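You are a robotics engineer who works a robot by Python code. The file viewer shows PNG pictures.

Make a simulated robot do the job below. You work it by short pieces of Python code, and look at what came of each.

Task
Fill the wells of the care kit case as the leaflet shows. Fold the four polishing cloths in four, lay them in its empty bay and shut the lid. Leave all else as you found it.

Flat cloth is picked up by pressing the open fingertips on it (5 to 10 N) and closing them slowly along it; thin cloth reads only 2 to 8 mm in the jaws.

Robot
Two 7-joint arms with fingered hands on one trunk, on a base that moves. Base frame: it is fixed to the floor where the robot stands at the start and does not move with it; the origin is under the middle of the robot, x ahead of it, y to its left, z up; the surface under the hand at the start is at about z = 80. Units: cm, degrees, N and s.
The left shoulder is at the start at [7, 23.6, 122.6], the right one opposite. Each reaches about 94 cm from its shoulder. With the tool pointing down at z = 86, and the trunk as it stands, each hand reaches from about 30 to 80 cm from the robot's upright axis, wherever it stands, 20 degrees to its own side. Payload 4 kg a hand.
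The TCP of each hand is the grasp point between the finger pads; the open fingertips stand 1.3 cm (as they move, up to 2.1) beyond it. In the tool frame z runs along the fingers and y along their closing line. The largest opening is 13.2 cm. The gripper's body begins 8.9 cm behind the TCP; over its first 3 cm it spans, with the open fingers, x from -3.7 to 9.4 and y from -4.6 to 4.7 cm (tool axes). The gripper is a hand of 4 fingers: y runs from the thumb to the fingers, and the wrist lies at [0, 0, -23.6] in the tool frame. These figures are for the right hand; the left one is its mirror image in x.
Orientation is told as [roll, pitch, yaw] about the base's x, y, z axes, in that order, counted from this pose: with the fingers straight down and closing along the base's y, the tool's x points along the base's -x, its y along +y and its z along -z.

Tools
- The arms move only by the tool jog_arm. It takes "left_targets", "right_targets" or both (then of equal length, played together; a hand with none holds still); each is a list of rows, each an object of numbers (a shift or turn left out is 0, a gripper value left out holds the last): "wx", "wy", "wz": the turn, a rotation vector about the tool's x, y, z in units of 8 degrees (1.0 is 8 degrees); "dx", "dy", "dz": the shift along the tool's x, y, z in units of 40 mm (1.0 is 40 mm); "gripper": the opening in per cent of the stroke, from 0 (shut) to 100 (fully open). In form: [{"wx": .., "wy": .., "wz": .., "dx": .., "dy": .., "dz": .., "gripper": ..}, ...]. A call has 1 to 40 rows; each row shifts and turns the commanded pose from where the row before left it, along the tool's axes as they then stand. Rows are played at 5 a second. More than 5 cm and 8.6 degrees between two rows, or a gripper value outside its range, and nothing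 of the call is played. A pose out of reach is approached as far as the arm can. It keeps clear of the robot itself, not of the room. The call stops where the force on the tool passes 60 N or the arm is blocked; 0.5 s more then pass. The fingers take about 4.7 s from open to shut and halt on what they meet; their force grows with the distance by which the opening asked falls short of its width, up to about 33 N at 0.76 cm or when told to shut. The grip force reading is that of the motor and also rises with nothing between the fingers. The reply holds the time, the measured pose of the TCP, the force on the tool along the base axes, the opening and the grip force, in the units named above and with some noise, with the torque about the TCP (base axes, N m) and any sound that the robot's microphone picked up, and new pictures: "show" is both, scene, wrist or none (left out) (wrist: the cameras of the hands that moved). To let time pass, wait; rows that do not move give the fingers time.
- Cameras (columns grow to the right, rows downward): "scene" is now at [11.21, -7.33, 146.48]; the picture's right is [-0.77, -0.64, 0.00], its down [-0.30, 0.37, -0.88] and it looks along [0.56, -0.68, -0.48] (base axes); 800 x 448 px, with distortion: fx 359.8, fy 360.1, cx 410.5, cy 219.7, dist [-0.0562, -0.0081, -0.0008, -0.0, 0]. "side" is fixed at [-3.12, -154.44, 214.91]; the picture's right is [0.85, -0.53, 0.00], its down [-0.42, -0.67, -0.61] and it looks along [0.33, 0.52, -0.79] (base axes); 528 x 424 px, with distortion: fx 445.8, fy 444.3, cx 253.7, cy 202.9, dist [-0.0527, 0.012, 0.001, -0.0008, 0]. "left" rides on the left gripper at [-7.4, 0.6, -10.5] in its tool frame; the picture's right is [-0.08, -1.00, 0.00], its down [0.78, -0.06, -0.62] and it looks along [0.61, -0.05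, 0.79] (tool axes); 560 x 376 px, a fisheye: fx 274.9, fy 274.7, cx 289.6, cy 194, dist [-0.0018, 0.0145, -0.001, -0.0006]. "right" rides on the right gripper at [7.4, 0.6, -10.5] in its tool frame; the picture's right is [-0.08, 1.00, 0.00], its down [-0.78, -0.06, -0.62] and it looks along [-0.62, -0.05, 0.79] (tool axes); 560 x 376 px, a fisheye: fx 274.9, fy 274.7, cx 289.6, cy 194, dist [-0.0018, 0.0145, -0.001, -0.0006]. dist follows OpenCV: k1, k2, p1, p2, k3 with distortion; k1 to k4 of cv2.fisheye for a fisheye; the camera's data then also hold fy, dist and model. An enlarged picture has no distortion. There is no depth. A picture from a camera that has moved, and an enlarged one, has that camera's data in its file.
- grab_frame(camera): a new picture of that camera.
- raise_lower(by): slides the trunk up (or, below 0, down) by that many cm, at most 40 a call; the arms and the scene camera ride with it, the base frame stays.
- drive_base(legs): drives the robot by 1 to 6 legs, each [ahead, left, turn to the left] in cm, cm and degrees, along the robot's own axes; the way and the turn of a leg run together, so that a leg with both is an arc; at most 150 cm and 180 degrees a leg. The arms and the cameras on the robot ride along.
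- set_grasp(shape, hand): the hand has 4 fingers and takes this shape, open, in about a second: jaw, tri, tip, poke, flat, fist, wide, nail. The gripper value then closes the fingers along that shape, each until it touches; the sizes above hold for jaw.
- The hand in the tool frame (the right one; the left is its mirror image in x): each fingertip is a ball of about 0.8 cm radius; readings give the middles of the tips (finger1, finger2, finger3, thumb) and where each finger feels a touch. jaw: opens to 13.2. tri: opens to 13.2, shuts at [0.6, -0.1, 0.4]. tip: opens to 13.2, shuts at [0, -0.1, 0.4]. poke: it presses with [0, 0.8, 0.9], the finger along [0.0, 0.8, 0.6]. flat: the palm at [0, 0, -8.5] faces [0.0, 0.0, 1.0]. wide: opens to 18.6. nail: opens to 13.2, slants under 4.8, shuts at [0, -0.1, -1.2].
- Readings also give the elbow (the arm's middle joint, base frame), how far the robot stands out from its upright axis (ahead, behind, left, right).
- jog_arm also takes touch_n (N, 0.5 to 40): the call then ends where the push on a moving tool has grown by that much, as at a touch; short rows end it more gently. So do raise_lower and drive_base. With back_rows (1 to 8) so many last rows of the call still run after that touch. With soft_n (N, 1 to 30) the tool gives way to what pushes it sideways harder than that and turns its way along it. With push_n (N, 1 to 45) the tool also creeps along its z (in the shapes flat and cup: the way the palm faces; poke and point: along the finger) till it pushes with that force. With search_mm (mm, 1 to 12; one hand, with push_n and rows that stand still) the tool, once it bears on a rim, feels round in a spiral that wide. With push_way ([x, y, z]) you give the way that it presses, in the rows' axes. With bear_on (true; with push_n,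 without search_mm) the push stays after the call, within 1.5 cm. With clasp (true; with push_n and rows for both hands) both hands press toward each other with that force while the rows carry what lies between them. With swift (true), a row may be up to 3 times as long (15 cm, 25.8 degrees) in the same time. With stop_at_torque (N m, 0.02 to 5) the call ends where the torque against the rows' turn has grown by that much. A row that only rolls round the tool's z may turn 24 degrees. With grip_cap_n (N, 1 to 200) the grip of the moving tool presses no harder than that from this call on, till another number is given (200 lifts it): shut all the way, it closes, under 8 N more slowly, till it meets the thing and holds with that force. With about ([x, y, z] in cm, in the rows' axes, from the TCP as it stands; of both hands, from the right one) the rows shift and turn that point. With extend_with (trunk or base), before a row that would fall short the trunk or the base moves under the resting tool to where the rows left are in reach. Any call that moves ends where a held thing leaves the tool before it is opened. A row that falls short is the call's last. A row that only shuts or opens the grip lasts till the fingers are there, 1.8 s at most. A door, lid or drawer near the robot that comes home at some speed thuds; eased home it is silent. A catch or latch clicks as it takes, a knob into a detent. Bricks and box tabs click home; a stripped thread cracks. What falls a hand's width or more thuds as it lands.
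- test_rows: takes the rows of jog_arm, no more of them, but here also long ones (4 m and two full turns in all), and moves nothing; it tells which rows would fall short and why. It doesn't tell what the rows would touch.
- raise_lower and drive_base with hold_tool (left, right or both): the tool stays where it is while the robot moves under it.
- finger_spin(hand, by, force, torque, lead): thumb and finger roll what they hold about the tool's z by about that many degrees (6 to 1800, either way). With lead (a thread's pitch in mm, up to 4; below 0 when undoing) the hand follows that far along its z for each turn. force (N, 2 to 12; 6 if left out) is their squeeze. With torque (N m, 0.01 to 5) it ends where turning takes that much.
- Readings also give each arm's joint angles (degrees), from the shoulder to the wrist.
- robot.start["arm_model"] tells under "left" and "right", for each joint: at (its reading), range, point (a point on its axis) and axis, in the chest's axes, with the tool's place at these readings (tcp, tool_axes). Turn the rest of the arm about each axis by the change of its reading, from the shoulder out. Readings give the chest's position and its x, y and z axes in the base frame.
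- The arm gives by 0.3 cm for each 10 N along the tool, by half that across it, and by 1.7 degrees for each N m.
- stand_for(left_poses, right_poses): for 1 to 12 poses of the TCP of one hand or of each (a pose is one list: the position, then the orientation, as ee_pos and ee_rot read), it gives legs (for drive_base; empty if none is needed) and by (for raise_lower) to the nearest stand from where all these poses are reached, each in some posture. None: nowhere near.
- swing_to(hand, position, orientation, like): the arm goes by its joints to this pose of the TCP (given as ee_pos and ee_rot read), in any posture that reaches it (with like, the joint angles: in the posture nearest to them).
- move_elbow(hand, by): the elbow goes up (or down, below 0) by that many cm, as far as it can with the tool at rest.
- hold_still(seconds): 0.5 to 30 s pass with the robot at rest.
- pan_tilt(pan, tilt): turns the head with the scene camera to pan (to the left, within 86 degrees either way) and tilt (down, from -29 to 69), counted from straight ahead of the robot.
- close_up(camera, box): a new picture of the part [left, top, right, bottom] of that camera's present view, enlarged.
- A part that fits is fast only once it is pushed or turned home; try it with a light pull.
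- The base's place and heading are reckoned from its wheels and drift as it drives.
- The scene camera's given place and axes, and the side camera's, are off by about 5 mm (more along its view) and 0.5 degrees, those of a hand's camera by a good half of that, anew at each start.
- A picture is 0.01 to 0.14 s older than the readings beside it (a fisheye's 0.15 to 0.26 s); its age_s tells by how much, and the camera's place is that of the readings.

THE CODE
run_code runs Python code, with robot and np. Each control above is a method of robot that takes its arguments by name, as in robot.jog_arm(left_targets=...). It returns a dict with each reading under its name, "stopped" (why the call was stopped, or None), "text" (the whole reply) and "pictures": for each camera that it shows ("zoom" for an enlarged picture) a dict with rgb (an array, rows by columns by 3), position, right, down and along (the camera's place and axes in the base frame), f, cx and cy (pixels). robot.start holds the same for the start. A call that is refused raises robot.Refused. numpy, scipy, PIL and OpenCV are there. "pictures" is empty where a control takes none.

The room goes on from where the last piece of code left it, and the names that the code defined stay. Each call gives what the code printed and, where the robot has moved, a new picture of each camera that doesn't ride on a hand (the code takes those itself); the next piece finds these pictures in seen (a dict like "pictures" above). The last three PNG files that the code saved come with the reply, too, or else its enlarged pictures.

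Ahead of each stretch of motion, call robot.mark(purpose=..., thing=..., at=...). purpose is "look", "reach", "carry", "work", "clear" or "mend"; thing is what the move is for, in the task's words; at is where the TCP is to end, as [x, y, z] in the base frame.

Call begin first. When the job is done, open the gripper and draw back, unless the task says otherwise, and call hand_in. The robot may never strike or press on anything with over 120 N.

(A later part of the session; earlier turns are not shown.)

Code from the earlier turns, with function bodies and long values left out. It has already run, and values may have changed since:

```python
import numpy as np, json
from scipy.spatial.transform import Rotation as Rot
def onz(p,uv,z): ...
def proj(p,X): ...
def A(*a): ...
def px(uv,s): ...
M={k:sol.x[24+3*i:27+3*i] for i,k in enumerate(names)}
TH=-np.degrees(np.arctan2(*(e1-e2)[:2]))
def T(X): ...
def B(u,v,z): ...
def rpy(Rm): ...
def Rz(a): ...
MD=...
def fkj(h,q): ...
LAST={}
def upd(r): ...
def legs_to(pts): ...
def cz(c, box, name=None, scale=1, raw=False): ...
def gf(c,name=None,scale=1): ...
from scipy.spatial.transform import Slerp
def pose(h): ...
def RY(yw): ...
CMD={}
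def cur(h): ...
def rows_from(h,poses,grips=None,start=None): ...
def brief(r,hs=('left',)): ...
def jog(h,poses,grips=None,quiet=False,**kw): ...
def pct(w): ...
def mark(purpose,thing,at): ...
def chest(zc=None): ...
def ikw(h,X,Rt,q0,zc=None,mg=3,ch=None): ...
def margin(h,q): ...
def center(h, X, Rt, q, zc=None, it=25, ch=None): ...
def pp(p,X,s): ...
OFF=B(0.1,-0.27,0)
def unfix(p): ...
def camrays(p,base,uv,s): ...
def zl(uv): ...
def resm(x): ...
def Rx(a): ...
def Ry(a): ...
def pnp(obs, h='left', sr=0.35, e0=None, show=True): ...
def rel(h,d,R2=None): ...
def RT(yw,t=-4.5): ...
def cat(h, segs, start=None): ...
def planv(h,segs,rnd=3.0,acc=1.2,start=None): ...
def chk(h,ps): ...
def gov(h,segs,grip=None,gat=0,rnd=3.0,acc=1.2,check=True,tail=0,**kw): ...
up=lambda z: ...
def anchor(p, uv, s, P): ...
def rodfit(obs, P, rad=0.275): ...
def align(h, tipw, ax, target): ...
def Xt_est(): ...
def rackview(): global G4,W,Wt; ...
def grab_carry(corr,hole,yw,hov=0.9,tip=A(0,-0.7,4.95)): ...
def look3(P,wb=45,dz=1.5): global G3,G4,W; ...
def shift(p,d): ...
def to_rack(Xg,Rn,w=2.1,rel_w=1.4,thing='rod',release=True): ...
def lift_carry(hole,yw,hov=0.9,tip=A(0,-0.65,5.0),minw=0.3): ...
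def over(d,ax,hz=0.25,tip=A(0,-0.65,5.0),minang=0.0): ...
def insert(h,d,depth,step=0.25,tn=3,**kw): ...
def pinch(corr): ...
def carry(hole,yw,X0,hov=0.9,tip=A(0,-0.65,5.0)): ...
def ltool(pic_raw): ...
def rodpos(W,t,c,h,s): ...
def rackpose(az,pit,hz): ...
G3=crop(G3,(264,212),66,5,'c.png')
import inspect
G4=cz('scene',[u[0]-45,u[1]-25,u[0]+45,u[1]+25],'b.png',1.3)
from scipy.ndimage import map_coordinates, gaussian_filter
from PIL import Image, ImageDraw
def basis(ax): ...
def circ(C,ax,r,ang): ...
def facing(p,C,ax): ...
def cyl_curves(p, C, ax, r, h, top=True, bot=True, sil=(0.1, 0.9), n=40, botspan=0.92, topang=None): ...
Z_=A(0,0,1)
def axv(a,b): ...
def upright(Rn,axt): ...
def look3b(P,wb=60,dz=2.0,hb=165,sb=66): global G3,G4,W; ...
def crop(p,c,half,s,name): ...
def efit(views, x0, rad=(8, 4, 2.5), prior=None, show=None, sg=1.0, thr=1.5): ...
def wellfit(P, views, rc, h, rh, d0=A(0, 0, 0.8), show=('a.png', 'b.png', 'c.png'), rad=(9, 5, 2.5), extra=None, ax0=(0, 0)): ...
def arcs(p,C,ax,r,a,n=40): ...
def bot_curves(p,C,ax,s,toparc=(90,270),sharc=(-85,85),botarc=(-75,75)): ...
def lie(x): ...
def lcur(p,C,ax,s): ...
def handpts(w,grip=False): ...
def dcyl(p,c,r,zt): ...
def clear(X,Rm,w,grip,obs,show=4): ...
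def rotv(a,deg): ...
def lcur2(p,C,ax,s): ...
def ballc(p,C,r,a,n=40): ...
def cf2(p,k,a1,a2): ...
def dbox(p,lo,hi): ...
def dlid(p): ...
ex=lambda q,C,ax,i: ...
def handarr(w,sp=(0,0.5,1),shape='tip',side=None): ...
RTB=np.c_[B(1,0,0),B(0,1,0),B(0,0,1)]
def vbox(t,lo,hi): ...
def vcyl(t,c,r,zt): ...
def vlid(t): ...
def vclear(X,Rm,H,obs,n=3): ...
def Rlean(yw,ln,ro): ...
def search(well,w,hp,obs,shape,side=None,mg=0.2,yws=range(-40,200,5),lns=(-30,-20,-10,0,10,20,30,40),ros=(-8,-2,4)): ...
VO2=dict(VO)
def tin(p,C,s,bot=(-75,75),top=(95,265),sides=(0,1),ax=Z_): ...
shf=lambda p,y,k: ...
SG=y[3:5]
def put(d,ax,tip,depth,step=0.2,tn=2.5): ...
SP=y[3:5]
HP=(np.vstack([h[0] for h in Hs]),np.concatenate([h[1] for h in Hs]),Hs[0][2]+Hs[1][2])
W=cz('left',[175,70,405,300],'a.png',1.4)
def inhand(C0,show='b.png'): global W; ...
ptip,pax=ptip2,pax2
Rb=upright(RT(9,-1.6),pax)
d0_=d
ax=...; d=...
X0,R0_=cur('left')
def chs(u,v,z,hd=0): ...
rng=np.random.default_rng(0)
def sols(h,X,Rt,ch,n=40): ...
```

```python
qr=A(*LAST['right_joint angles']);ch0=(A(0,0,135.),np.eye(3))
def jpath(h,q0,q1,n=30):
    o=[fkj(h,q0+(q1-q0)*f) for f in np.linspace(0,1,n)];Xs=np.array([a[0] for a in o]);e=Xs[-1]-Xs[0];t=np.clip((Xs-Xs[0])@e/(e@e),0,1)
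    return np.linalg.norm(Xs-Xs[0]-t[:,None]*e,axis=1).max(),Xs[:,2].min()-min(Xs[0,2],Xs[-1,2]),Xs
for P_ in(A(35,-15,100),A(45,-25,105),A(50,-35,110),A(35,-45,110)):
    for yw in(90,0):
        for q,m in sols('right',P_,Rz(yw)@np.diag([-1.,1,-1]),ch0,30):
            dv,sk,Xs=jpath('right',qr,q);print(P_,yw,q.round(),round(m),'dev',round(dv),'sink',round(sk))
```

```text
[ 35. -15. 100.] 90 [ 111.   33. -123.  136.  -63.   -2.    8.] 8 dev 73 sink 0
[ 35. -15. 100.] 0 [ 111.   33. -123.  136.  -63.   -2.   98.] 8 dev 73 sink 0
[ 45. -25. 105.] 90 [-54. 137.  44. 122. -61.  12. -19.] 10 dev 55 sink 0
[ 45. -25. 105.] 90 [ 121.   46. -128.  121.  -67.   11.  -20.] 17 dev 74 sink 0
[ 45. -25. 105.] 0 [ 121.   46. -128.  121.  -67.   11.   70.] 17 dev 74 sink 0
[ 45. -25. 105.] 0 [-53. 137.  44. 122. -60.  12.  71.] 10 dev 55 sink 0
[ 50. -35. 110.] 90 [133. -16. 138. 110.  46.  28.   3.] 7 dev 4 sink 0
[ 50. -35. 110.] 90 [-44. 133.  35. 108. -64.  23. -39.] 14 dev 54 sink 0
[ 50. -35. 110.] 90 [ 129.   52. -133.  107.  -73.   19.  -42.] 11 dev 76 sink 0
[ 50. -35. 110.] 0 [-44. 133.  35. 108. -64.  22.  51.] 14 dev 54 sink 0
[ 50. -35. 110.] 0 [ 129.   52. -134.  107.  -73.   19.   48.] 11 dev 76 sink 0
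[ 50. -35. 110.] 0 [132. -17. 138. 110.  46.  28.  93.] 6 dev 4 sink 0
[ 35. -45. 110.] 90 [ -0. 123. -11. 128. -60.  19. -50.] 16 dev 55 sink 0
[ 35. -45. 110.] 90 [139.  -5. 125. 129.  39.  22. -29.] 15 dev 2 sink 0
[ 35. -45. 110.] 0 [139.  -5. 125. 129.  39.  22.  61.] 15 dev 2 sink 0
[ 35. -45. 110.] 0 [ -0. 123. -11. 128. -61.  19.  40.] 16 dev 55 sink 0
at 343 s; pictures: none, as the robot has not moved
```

```python
Rd=lambda yw:Rz(yw)@np.diag([-1.,1,-1])
def mmap(h,q0,zc,z,xs,ys,yw=90):
    print(h,'chest',zc,'z',z,'  y=',list(ys))
    for x_ in xs:
        row=[]
        for y_ in ys:
            ch=(A(0,0,zc),np.eye(3));q,e=ikw(h,A(x_,y_,z),Rd(yw),q0,ch=ch,mg=0);q,e=ikw(h,A(x_,y_,z),Rd(yw),q,ch=ch,mg=0)
            row.append(round(center(h,A(x_,y_,z),Rd(yw),q,ch=ch,it=12)[1]) if e<0.1 else -99)
        print(x_,row)
for zc in(125,140): mmap('right',A(125,-10,125,110,40,22,-20),zc,82,(30,40,50,60,70),(-10,-20,-30,-40,-50))
mmap('left',A(90,20,-120,100,-62,-10,0),133,82,(30,40,50,60,70),(20,10,0,-10,-20,-30))
```

```text
right chest 125 z 82   y= [-10, -20, -30, -40, -50]
30 [-99, -99, 1, 13, 24]
40 [-99, -99, 1, 12, 23]
50 [-99, -99, 2, 12, 24]
60 [-99, -99, 6, 16, 22]
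70 [3, 15, 14, -99, -99]
right chest 140 z 82   y= [-10, -20, -30, -40, -50]
30 [-99, -99, 0, 12, 23]
40 [-99, -99, 2, 12, 24]
50 [-99, -99, 4, 14, 26]
60 [-99, 3, 11, 24, -99]
70 [-99, -99, -99, -99, -99]
left chest 133 z 82   y= [20, 10, 0, -10, -20, -30]
30 [17, 22, 23, 12, 0, -99]
40 [25, 25, 24, 14, 0, -99]
50 [25, 25, 25, 11, -99, -99]
60 [25, 24, 16, -99, -99, -99]
70 [-99, -99, -99, -99, -99, -99]
at 343 s; pictures: none, as the robot has not moved
```

```python
for zc in(126,134):
    for z in(82,96): mmap('left',A(90,20,-120,100,-62,-10,0),zc,z,(20,25,30,45,60,65,70),(35,22,11,0,-8))
```

```text
left chest 126 z 82   y= [35, 22, 11, 0, -8]
20 [-99, -99, 0, 13, 6]
25 [4, 0, 5, 17, 10]
30 [11, 7, 11, 23, 14]
45 [20, 22, 24, 24, 17]
60 [22, 23, 24, 19, 3]
65 [21, 22, 21, 8, -99]
70 [6, 15, 1, -99, -99]
left chest 126 z 96   y= [35, 22, 11, 0, -8]
20 [-99, -99, -99, 0, 8]
25 [-99, -99, -99, 6, 13]
30 [-99, -99, -99, 12, 16]
45 [11, 19, 24, 27, 18]
60 [15, 19, 21, 21, 8]
65 [15, 17, 19, 13, -99]
70 [11, 14, 12, -99, -99]
left chest 134 z 82   y= [35, 22, 11, 0, -8]
20 [11, 7, 12, 17, 9]
25 [15, 12, 17, 20, 12]
30 [21, 18, 22, 23, 15]
45 [27, 26, 26, 25, 16]
60 [26, 25, 25, 15, -99]
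65 [25, 24, 22, -99, -99]
70 [-99, -99, -99, -99, -99]
left chest 134 z 96   y= [35, 22, 11, 0, -8]
20 [-99, -99, -99, 6, 6]
25 [-99, -99, -99, 11, 11]
30 [4, 0, 5, 17, 14]
45 [16, 20, 24, 26, 17]
60 [19, 21, 22, 21, 6]
65 [18, 20, 20, 12, -99]
70 [14, 17, 11, -99, -99]
at 343 s; pictures: none, as the robot has not moved
```

```python
X0,R0_=cur('left');bx,by,bh=LAST['robot x, y, heading']
Xr=A(bx,by,0)+Rz(bh)@A(40,20,100);Rr=Rz(bh)@Rd(90)
mark('clear','polish tin',Xr)
segs=[(X0+up(6),R0_,1.8),(X0+B(-2,4,11),RT(25,0),3.5),(Xr,Rr,4)]
print(T(Xr))
r=gov('left',segs,rnd=[2,3],grip=pct(5.0),gat=6)
Z=cz('scene',[425,235,535,335],'c.png',1.2)
```

```text
[ 62.49 -38.35 100.  ]
t=346.0 stopped=None
 left T=[ 62.53 -38.28 100.02] rot=[-0.1   0.   67.83] F=[ 0.03 -0.1   0.2 ] w=4.99 gf=0.0 q=[ 110   44 -118  130  -71    2   -7]
 left joints allow a turn about the tool's z of: [170.0, -180.0]
at 346 s; pictures: scene, side, c.png
```

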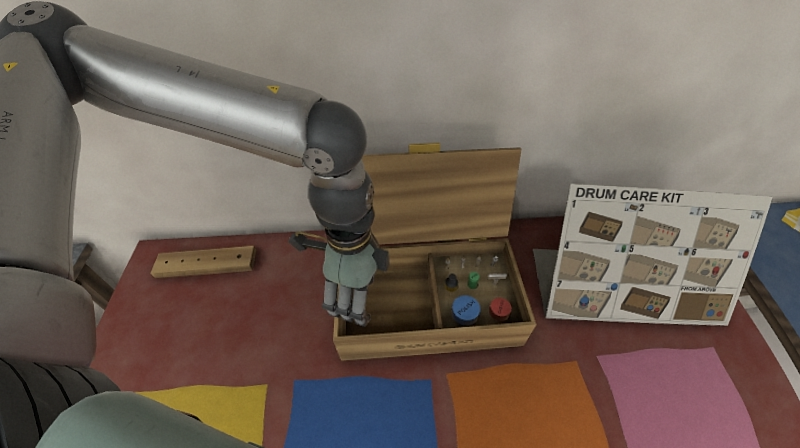

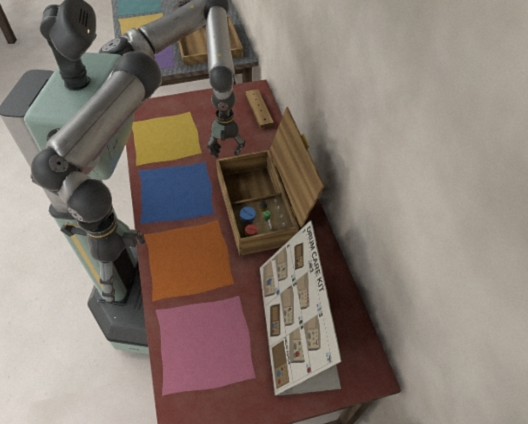

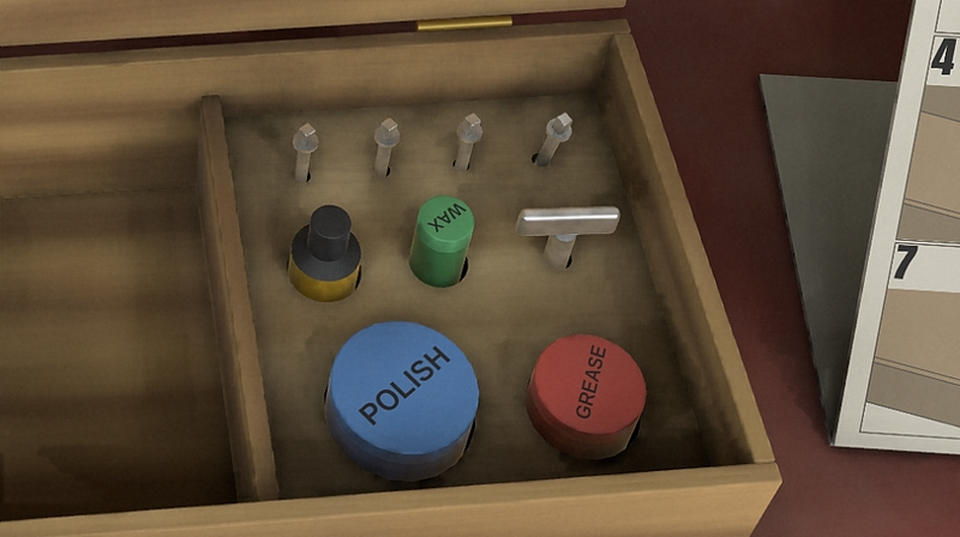

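```python
for nm,r_,h_ in(('wblue',SP[0],SP[1]),('wred',SG[0],SG[1])):
    P=M[nm]+OFF;x=efit([(Z,lambda x:[arcs(Z,P+A(x[0],x[1],x[2]),Z_,r_,(100,260)),arcs(Z,P+A(x[0],x[1],0),Z_,r_+0.08,(-60,60))],1)],[0,0,1.6],rad=(10,5,2.5));print(nm,'depth',round(h_-x[2],2),T(x))
Pt=B(0,-34.8,0);legs=legs_to([(Pt[0],Pt[1],TH)]);print(legs)
mark('reach','blue polishing cloth',B(29,-23,82))
r=upd(robot.drive_base(legs=legs));CMD.clear();brief(r,('left','right'));print(T(A(*r['robot x, y, heading'][:2],0)),r['robot x, y, heading'][2]-TH,r['chest position'])
r=upd(robot.pan_tilt(pan=0,tilt=62))
```

```text
n [(78, 80)] med 0.28
wblue depth 1.49 [ 0.02 -0.01  1.83]
n [(80, 80)] med 0.27
wred depth 1.68 [0.13 0.08 1.7 ]
[[-19.059999023572296, 3.6127250956673618, 21.969739580573567]]
t=348.1 stopped=None
 left T=[ 39.85 -14.49 100.  ] rot=[-0.1  -0.1  89.73] F=[-0.19 -0.06  0.1 ] w=4.99 gf=0.1 q=[ 110   44 -118  130  -71    2   -7]
 right T=[ 29.12 -80.37 130.01] rot=[-0.3  -0.2   0.03] F=[-0.28  0.54  0.4 ] w=13.18 gf=0.1 q=[137 -18  79 121  84  50  68]
[ -0.58 -34.33   0.  ] -0.36973958057356526 [-10.69, -32.66, 132.96]
at 349 s; pictures: scene, side
```

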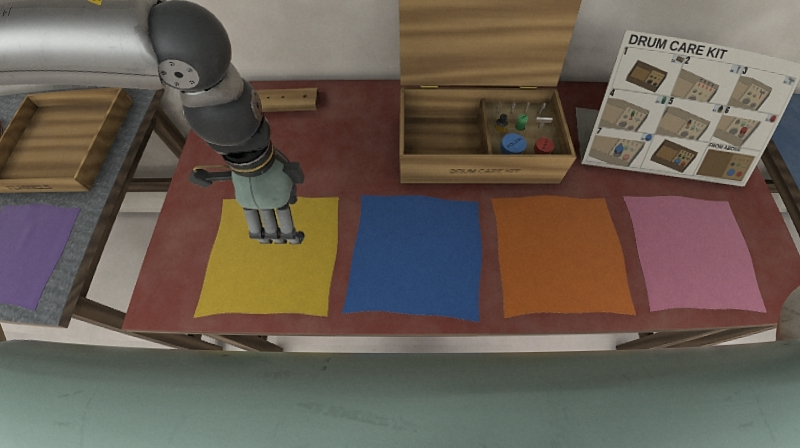

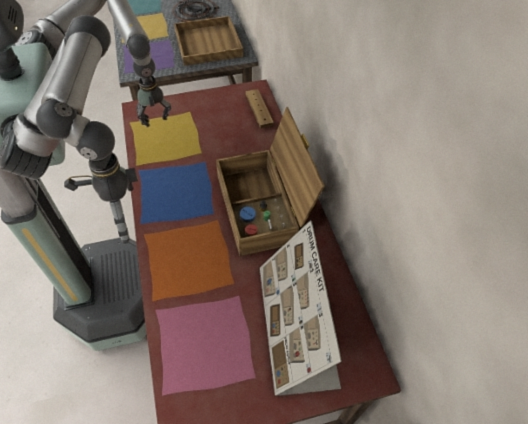

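```python
def topview(p,u0,u1,v0,v1,name,z=80.7,k=14,off=None,grid=5):
    off=OFF if off is None else off
    us=np.arange(u1,u0,-1/k);vs=np.arange(v1,v0,-1/k);U,V=np.meshgrid(us,vs,indexing='ij');P=np.c_[U.ravel(),V.ravel(),np.full(U.size,z)]@RTB.T+off
    uv=proj(p,P);im=np.stack([map_coordinates(p['rgb'][...,c].astype(float),[uv[:,1],uv[:,0]],order=1).reshape(U.shape) for c in range(3)],-1).clip(0,255).astype(np.uint8)
    if name:
        I=Image.fromarray(im);dr=ImageDraw.Draw(I)
        for a in np.arange(np.ceil(u0/grid)*grid,u1,grid): dr.line([0,(u1-a)*k,10,(u1-a)*k],fill='white');dr.text((12,(u1-a)*k-5),'%g'%a,fill='white')
        for b in np.arange(np.ceil(v0/grid)*grid,v1,grid):
            dr.line([(v1-b)*k,0,(v1-b)*k,10],fill='white');dr.text(((v1-b)*k-8,12),'%g'%b,fill='white')
            for a in np.arange(np.ceil(u0/grid)*grid,u1,grid): dr.point([(v1-b)*k,(u1-a)*k],fill='white');dr.point([(v1-b)*k+1,(u1-a)*k],fill='white')
        I.save(name)
    return im
def zoomon(cam,pts,mg=8,name=None,scale=1):
    g=gf(cam);u=proj(g,np.array(pts));H_,W_=g['rgb'].shape[:2];lo=np.maximum(u.min(0)-mg,0);hi=np.minimum(u.max(0)+mg,[W_,H_]);return cz(cam,[*lo,*hi],name,scale)
Zc=zoomon('scene',[M['FL top'],M['BR top'],M['BL top'],M['FR bot']],10,'a.png',1.3)
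print({k:pp(Zc,M[k]+OFF,1.3) for k in('FL top','FR top','BL top','BR top','FL bot','FR bot')})
Zb=zoomon('scene',[B(24,-17,80.7),B(24,-52,80.7),B(58,-17,80.7),B(58,-52,80.7)],2,'b.png',1.3)
Zs=zoomon('side',[M['wblue']+B(-4,4,2),M['wred']+B(4,-4,0)],8)
Zh=zoomon('scene',[M['wblue']+B(4,4,2),M['wred']+B(-4,-4,0)],8)
```

```text
{'FL top': array([122.1, 402.4]), 'FR top': array([1007.1,  402.8]), 'BL top': array([126. ,  57.2]), 'BR top': array([912. ,  54.7]), 'FL bot': array([128.7, 533.8]), 'FR bot': array([921.9, 529.4])}
at 349 s; pictures: a.png, b.png
```

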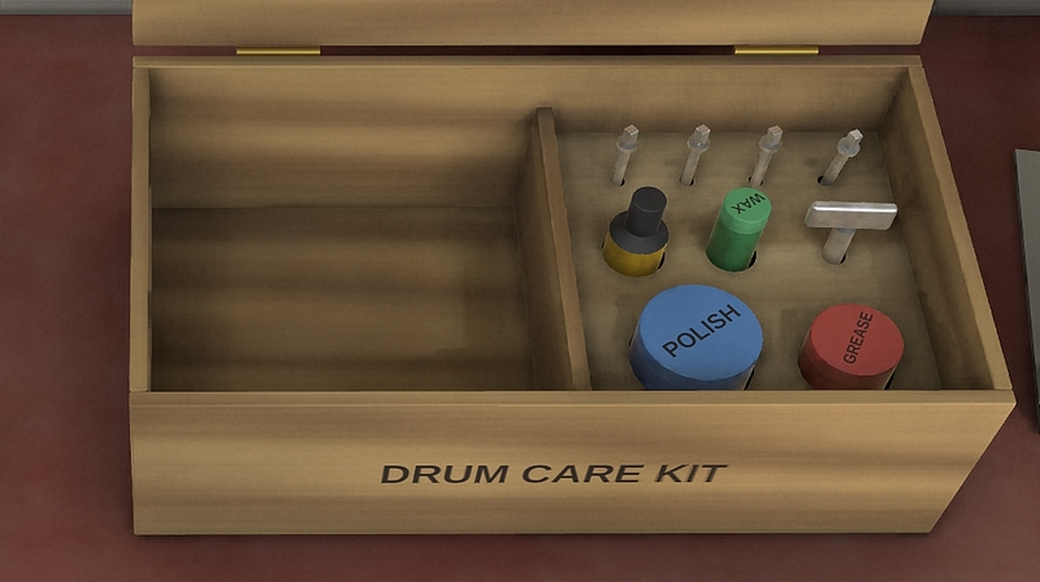

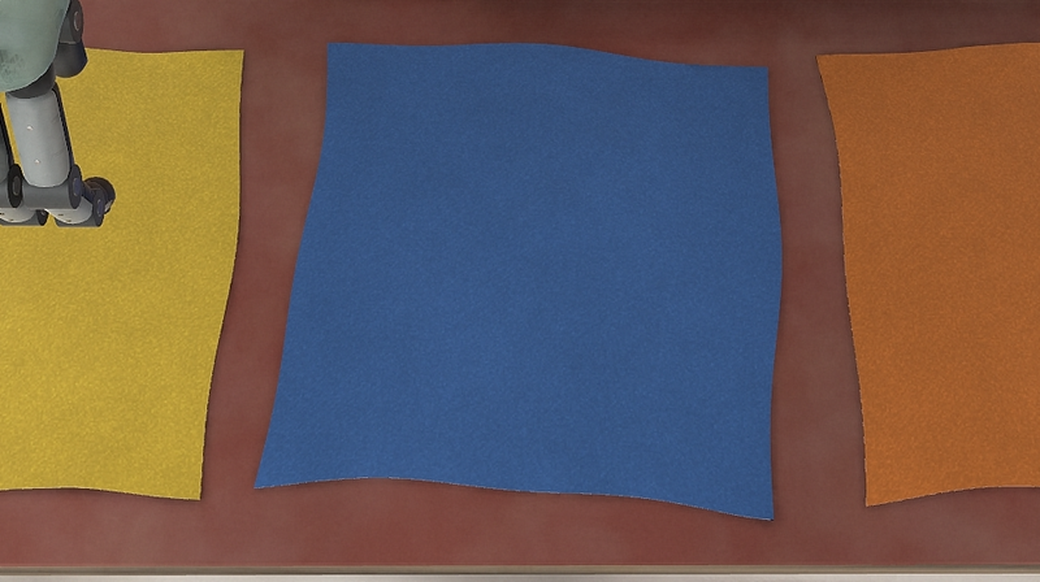

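```python
OFF=B(0.05,-0.62,0)
def RF(x,y,z): bx,by,bh=LAST['robot x, y, heading'];return A(bx,by,0)+Rz(bh)@A(x,y,z)
Xr=RF(38,-20,102);Rr=RY(90)
q,e=ikw('right',Xr,Rr,A(110,44,-118,130,-71,2,-7));q,m=center('right',Xr,Rr,q);print(q.round(),m,rpy(Rr))
mark('reach','blue polishing cloth',B(29,-45,82))
try:
    r=upd(robot.swing_to(hand='right',position=[float(a) for a in Xr],orientation=[float(a) for a in rpy(Rr)],like=[float(a) for a in q]));CMD.clear();brief(r,('right',))
except robot.Refused as e: print('refused',e)
```

```text
[ 120.   43. -125.  135.  -65.    6.   -3.] 8.829743158819895 [ 0.    0.   72.37]
t=365.8 stopped=None
 right T=[ 37.3  -54.61 101.98] rot=[ 0.3  -0.2  90.03] F=[-0.1  -0.03  0.3 ] w=13.18 gf=0.2 q=[ 118   44 -123  135  -67    5   -4]
at 366 s; pictures: scene, side
```

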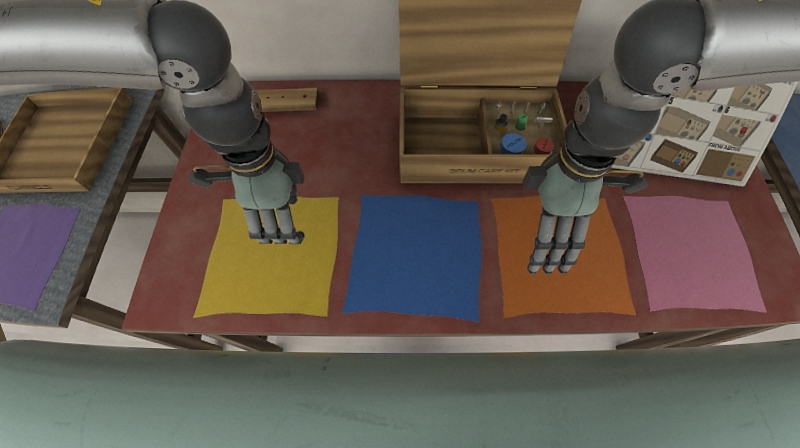

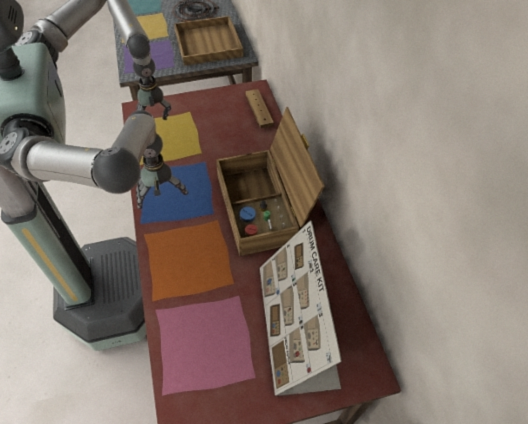

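```python
import cv2
HUE={'blue':(105,14),'yellow':(24,5),'orange':(12,4),'pink':(168,9)}
def cmask(im,col):
    hsv=cv2.cvtColor(cv2.GaussianBlur(im,(0,0),1.0),cv2.COLOR_RGB2HSV).astype(int);h0,dh=HUE[col];dd=np.abs((hsv[...,0]-h0+90)%180-90)
    smin={'blue':90,'yellow':150,'orange':165,'pink':55}[col];vmin={'blue':35,'yellow':70,'orange':60,'pink':80}[col]
    m=((dd<=dh)&(hsv[...,1]>smin)&(hsv[...,2]>vmin)).astype(np.uint8);m=cv2.morphologyEx(m,cv2.MORPH_OPEN,np.ones((3,3),np.uint8))
    n,l,st,_=cv2.connectedComponentsWithStats(m);return (l==1+st[1:,4].argmax()).astype(np.uint8)
def outline(col,box,name='a.png',cam='scene',z=80.75,k=20):
    u0,u1,v0,v1=box;of=OFF if cam=='scene' else 0*OFF
    p=zoomon(cam,[B(a,b,z)+of for a in(u0,u1) for b in(v0,v1)],2);im=topview(p,u0,u1,v0,v1,name,z=z,k=k,off=of);m=cmask(im,col)
    c=max(cv2.findContours(m,cv2.RETR_EXTERNAL,cv2.CHAIN_APPROX_NONE)[0],key=len)[:,0];o=np.c_[u1-c[:,1]/k,v1-c[:,0]/k]
    cs=np.array([o[(o@A(*s)).argmax()] for s in((-1,1),(-1,-1),(1,-1),(1,1))]);print(col,'corners NL,NR,FR,FL',cs.round(1).tolist(),'area',round(m.sum()/k/k));return o,cs
o,cs=outline('blue',(22,60,-54,-15))
for h in('left','right'): print(h,T(pose(h)[0]))
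def jog2(pl,pr,gl=None,gr=None,quiet=False,**kw):
    r=upd(robot.jog_arm(left_targets=rows_from('left',pl,gl),right_targets=rows_from('right',pr,gr if gr is not None else gl),**kw))
    for h,ps in(('left',pl),('right',pr)):
        if r['stopped'] or any(k in kw for k in('push_n','soft_n')) or np.linalg.norm(pose(h)[0]-ps[-1][0])>0.6: CMD.pop(h,None)
        else: CMD[h]=ps[-1]
    if not quiet: brief(r,('left','right'))
    return r
def resamp(h,ps,n):
    s=[cur(h)]+list(ps);t=np.linspace(0,1,len(s));f=np.arange(1,n+1)/n;sl=Slerp(t,Rot.from_matrix([p[1] for p in s]));P=np.array([p[0] for p in s])
    return [(A(*[np.interp(x,t,P[:,i]) for i in range(3)]),sl(min(x,1)).as_matrix()) for x in f]
def plan2(sl,sr,rnd=3,acc=1.2,tail=0):
    a=planv('left',sl,rnd,acc);b=planv('right',sr,rnd,acc);n=max(len(a),len(b));a=resamp('left',a,n);b=resamp('right',b,n);return a+[a[-1]]*tail,b+[b[-1]]*tail
def chk2(a,b):
    r=robot.test_rows(left_targets=rows_from('left',a),right_targets=rows_from('right',b));t=r['text'].split('\nleft')[0]
    if 'every row' not in t: print(len(a),'rows:',t);return False
    return True
```

```text
blue corners NL,NR,FR,FL [[28.4, -20.2], [26.6, -46.8], [53.5, -49.0], [55.4, -22.4]] area 717
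left [ 39.8  -14.5  100.01]
right [ 37.3  -54.61 101.98]
at 366 s; pictures: a.png
```

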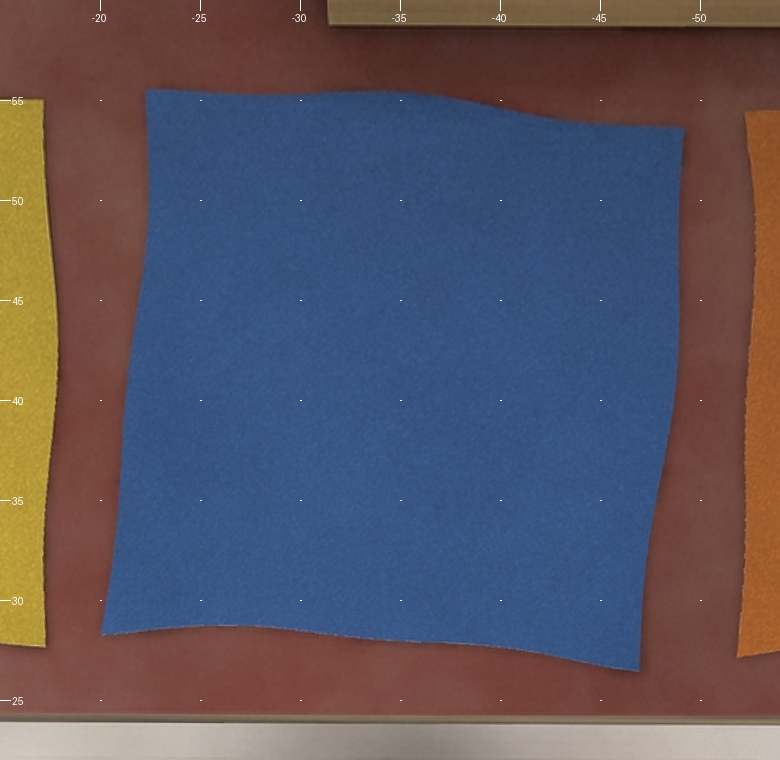

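```python
HO={'left':B(0.4,-0.3,0),'right':B(0,0,0)}
Rf=RY(86);w0=4.5
GL=B(28.65-0.9+3.0,-22.9,82.0);GR=B(26.85-0.9+3.0,-44.5,82.0)
tl=GL+OFF+HO['left'];tr=GR+OFF+HO['right']
mark('reach','blue polishing cloth',tl)
a,b=plan2([(tl+B(1.5,1,7),Rf,4),(tl+up(1.5),Rf,2)],[(tr+B(1.5,-1,7),Rf,4),(tr+up(1.5),Rf,2)],rnd=3,acc=0.9,tail=2);print(len(a))
assert chk2(a,b)
g=[pct(w0)]+[None]*(len(a)-1)
r=jog2(a,b,g,grip_cap_n=200)
WL=cz('left',[130,40,450,330],'a.png',1.3);WR=cz('right',[130,40,450,330],'b.png',1.3)
Zs=zoomon('side',[B(22,-18,80),B(22,-50,80),B(40,-18,90),B(40,-50,90)],4,'c.png',1.6)
```

```text
13
t=368.4 stopped=None
 left T=[ 31.21 -23.82  83.5 ] rot=[-0.2   0.   86.23] F=[-0.13  0.07  0.7 ] w=4.42 gf=0.1 q=[  85   22 -124  124  -61  -24    3]
 right T=[ 29.09 -45.14  83.48] rot=[-0.1   0.4  85.93] F=[-0.34  0.42  0.3 ] w=4.54 gf=0.0 q=[  87   19 -128  126  -59  -25   15]
 left joints allow a turn about the tool's z of: [180.0, -170.0]
 right joints allow a turn about the tool's z of: [160.0, -190.0]
at 368 s; pictures: scene, side, a.png, b.png, c.png
```

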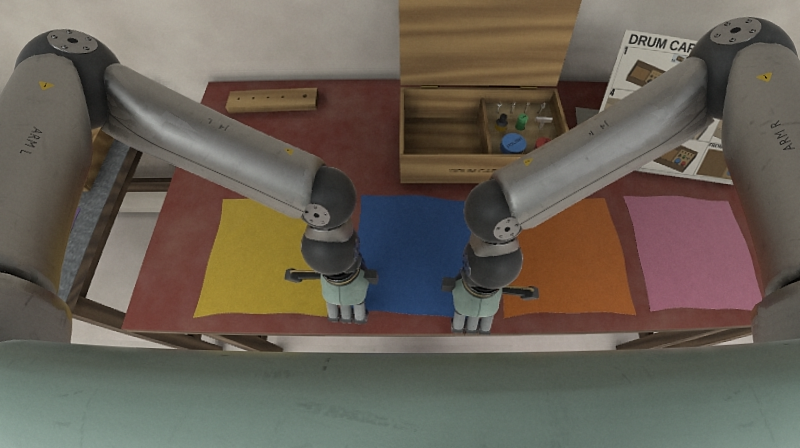

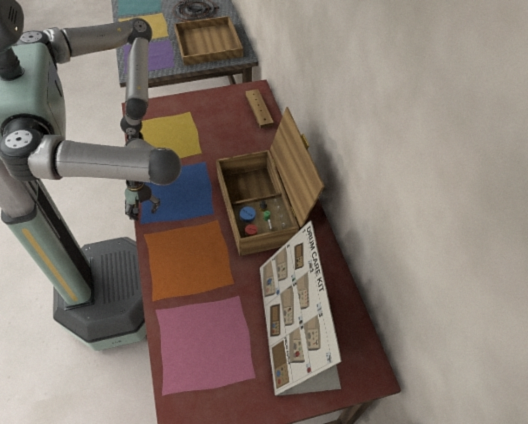

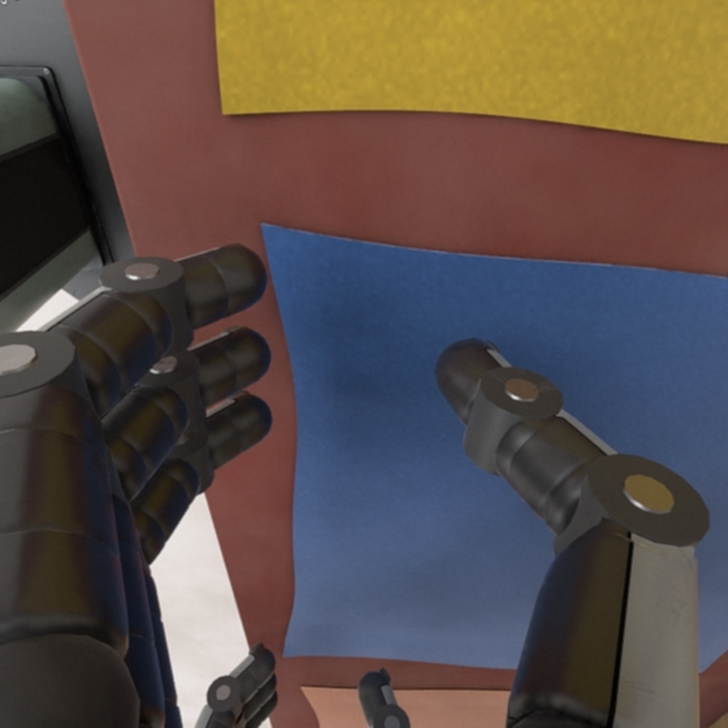

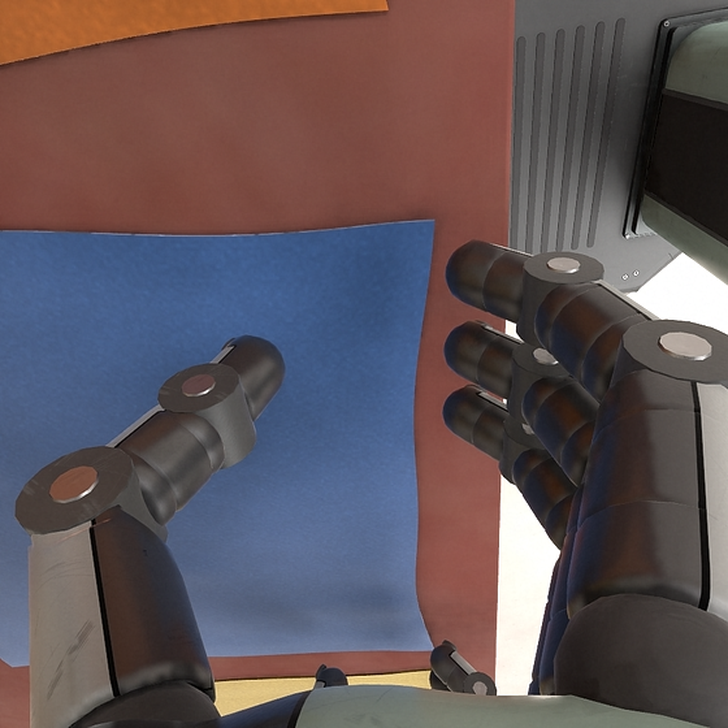

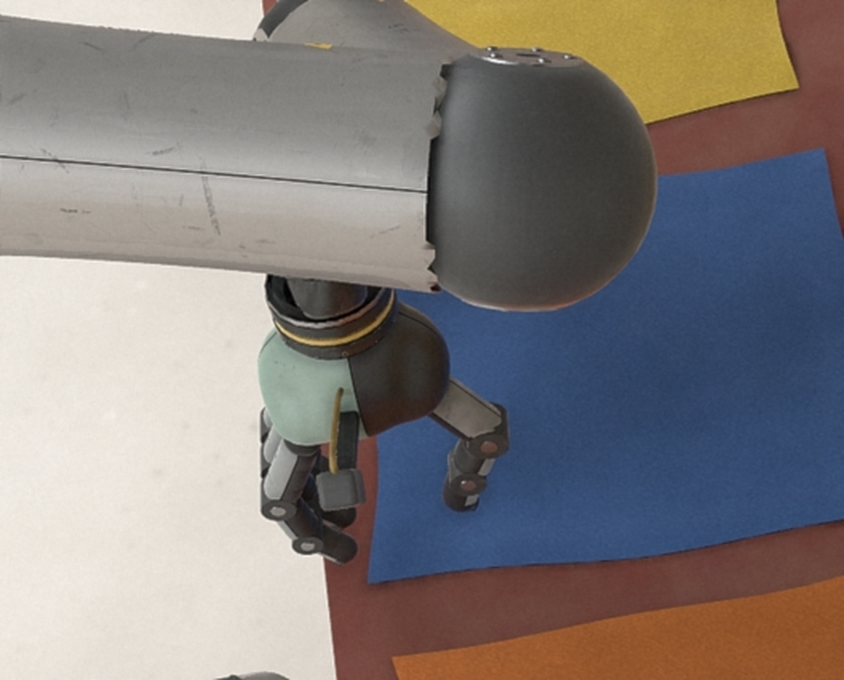

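```python
cl=onz(WL,px((262,224),1.3),80.5);cr=onz(WR,px((435,220),1.3),80.6)
print(T(cl),T(cr),'offsets',T(cl-OFF)[:2]-cs[0],T(cr-OFF)[:2]-cs[1])
for h,c_ in(('left',cl),('right',cr)): X,Rm=pose(h);print(h,Rm.T@(c_-X),LAST[h+'_fingertips'])
print(T(onz(WR,px((512,100),1.3),80.6)),T(onz(WL,px((92,110),1.3),80.5)))
```

```text
[ 28.72 -20.91  80.5 ] [ 26.6  -47.95  80.6 ] offsets [ 0.27 -0.14] [-0.05 -0.48]
left [-2.74  2.68  2.99] [[-2.3, 3.06, 0.51], [-0.01, 2.95, 0.52], [2.27, 3.09, 0.59], [-0.06, -3.29, 0.34]]
right [2.96 2.29 2.9 ] [[2.32, 3.03, 0.47], [0.02, 3.07, 0.51], [-2.27, 3.03, 0.55], [-0.04, -3.24, 0.3]]
[ 24.53 -50.58  80.6 ] [ 24.95 -18.2   80.5 ]
at 368 s; pictures: none, as the robot has not moved
```

```python
HO={'left':B(0.27,-0.14,0),'right':B(-0.05,-0.48,0)}
(Xl,Rl),(Xr,Rr)=cur('left'),cur('right');Xl=Xl+B(-0.4,0.1,-1.25);Xr=Xr+B(0,-0.3,-1.25)
a,b=plan2([(Xl,Rf,0.8)],[(Xr,Rf,0.8)],acc=0.6)
r=jog2(a,b,quiet=True)
n0=4;ws=[None]*n0+[pct(w) for w in np.linspace(w0,0,10)[1:]]+[0,0]
r=jog2([a[-1]]*len(ws),[b[-1]]*len(ws),ws,push_n=6)
print(LAST['left_fingertips'],LAST['right_fingertips'])
WL=cz('left',[170,70,410,300],'a.png',1.3);WR=cz('right',[170,70,410,300],'b.png',1.3)
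Zs=zoomon('side',[B(22,-35,80),B(22,-50,80),B(40,-35,86),B(40,-50,86)],4,'c.png',1.6)
```

```text
t=371.9 stopped=stopped in row 6 (left hand): the held thing left the tool; the commanded pose is now the measured one
 left T=[ 30.76 -23.81  81.53] rot=[-0.3   0.1  86.23] F=[-1.04 -0.02  7.4 ] w=3.3 gf=0.0 q=[  82   22 -126  121  -59  -26    1]
 right T=[ 29.   -45.44  81.27] rot=[-0.1   0.4  85.93] F=[-0.85  0.04  2.7 ] w=1.44 gf=13.7 q=[  83   20 -128  123  -58  -27   11]
 left_touch: [[-2.27, 2.54, 1.54], [-0.04, 2.51, 1.37], [2.32, 2.45, 1.47], -]
 right_touch: [-, [-0.13, 0.96, 1.24], -, -]
 left joints allow a turn about the tool's z of: [180.0, -180.0]
 right joints allow a turn about the tool's z of: [170.0, -190.0]
 stopped in row 6 (left hand): the held thing left the tool; the commanded pose is now the measured one
[[-2.3, 2.57, 0.53], [0.05, 2.49, 0.52], [2.29, 2.46, 0.52], [-0.06, -2.38, 0.31]] [[2.21, 0.95, 0.35], [0.0, 1.24, 0.28], [-2.34, 1.0, 0.28], [0.0, -0.68, -0.15]]
at 372 s; pictures: scene, side, a.png, b.png, c.png
```

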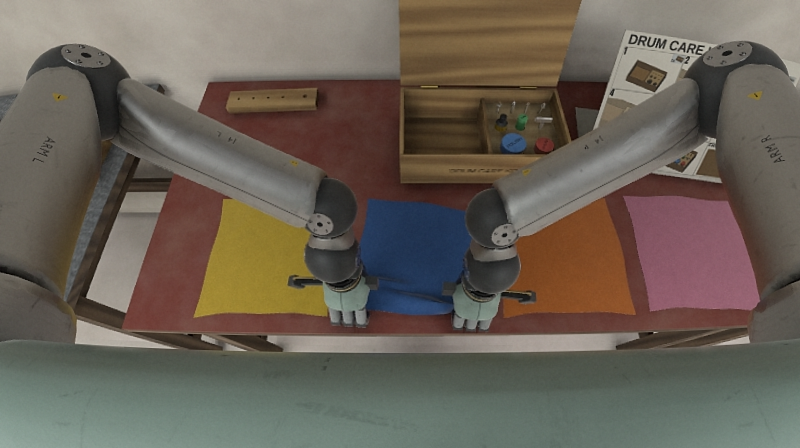

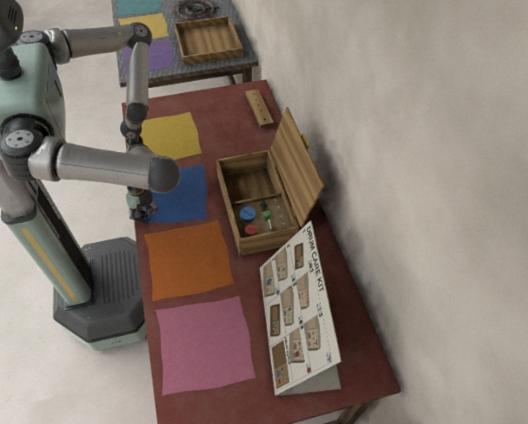

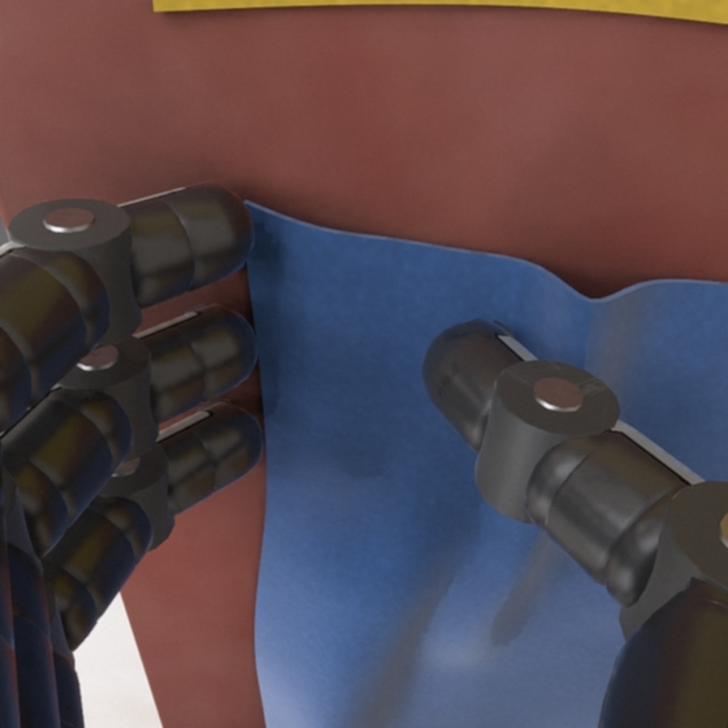

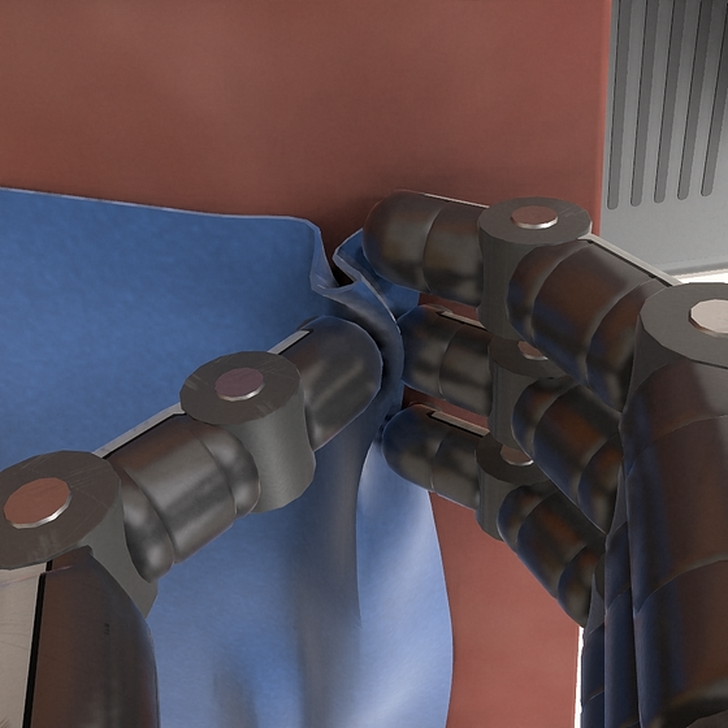

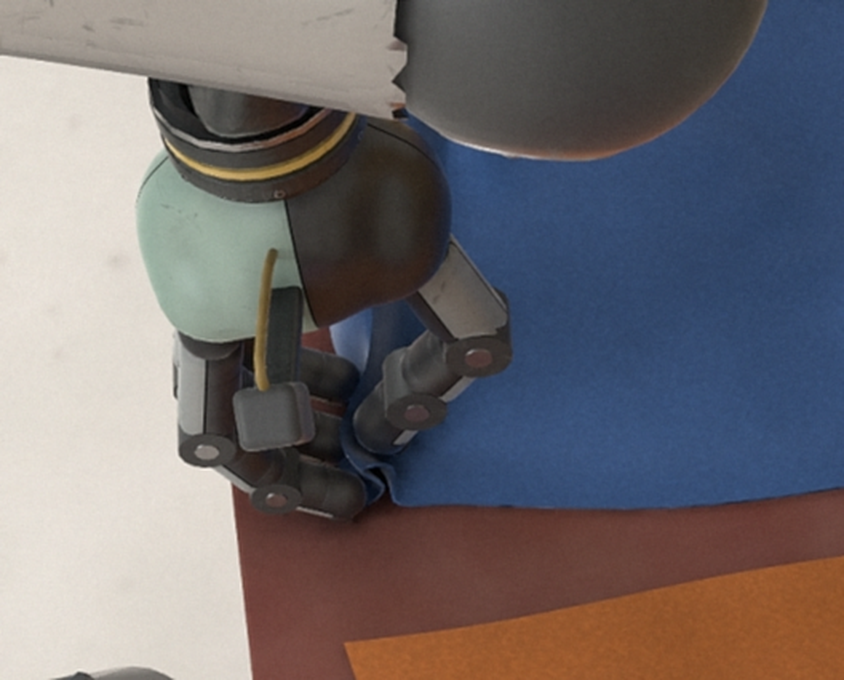

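```python
Xl,Rl=pose('left');R2=Rl@Rx(-3.5);p=(Xl,R2)
r=jog('left',[p]*8,[None,None,None,0,0,0,0,0],push_n=8);brief(r,('right',))
print(LAST['left_fingertips'],LAST['right_fingertips'])
WL=cz('left',[170,70,410,300],'a.png',1.3);WR=cz('right',[170,70,410,300],'b.png',1.3)
Zh=zoomon('scene',[B(22,-17,80),B(22,-52,80),B(58,-17,80),B(58,-52,80)],4,'c.png',1.4)
```

```text
t=376.0 stopped=None
 left T=[ 30.92 -23.83  81.59] rot=[ 3.2   0.   86.13] F=[ 0.79 -0.17  9.6 ] w=0.0 gf=32.6 q=[  82   22 -125  119  -59  -20   -1]
 right_touch: [-, -, [-2.4, 0.88, 1.35], [-0.24, -1.38, 1.33]]
 left joints allow a turn about the tool's z of: [180.0, -180.0]
t=376.0 stopped=None
 right T=[ 29.01 -45.44  81.41] rot=[-0.1   0.3  86.03] F=[-0.89 -0.18  5.1 ] w=1.02 gf=0.8 q=[  83   20 -128  123  -58  -27   11]
 right_touch: [-, -, [-2.4, 0.88, 1.35], [-0.24, -1.38, 1.33]]
 left joints allow a turn about the tool's z of: [180.0, -180.0]
[[-2.3, -1.45, -0.28], [0.02, 0.82, 0.42], [2.33, -1.24, -0.21], [-0.03, -0.86, 0.14]] [[2.33, 1.1, 0.53], [-0.02, 1.24, 0.48], [-2.23, 1.1, 0.55], [0.01, -1.12, 0.19]]
at 376 s; pictures: scene, side, a.png, b.png, c.png
```

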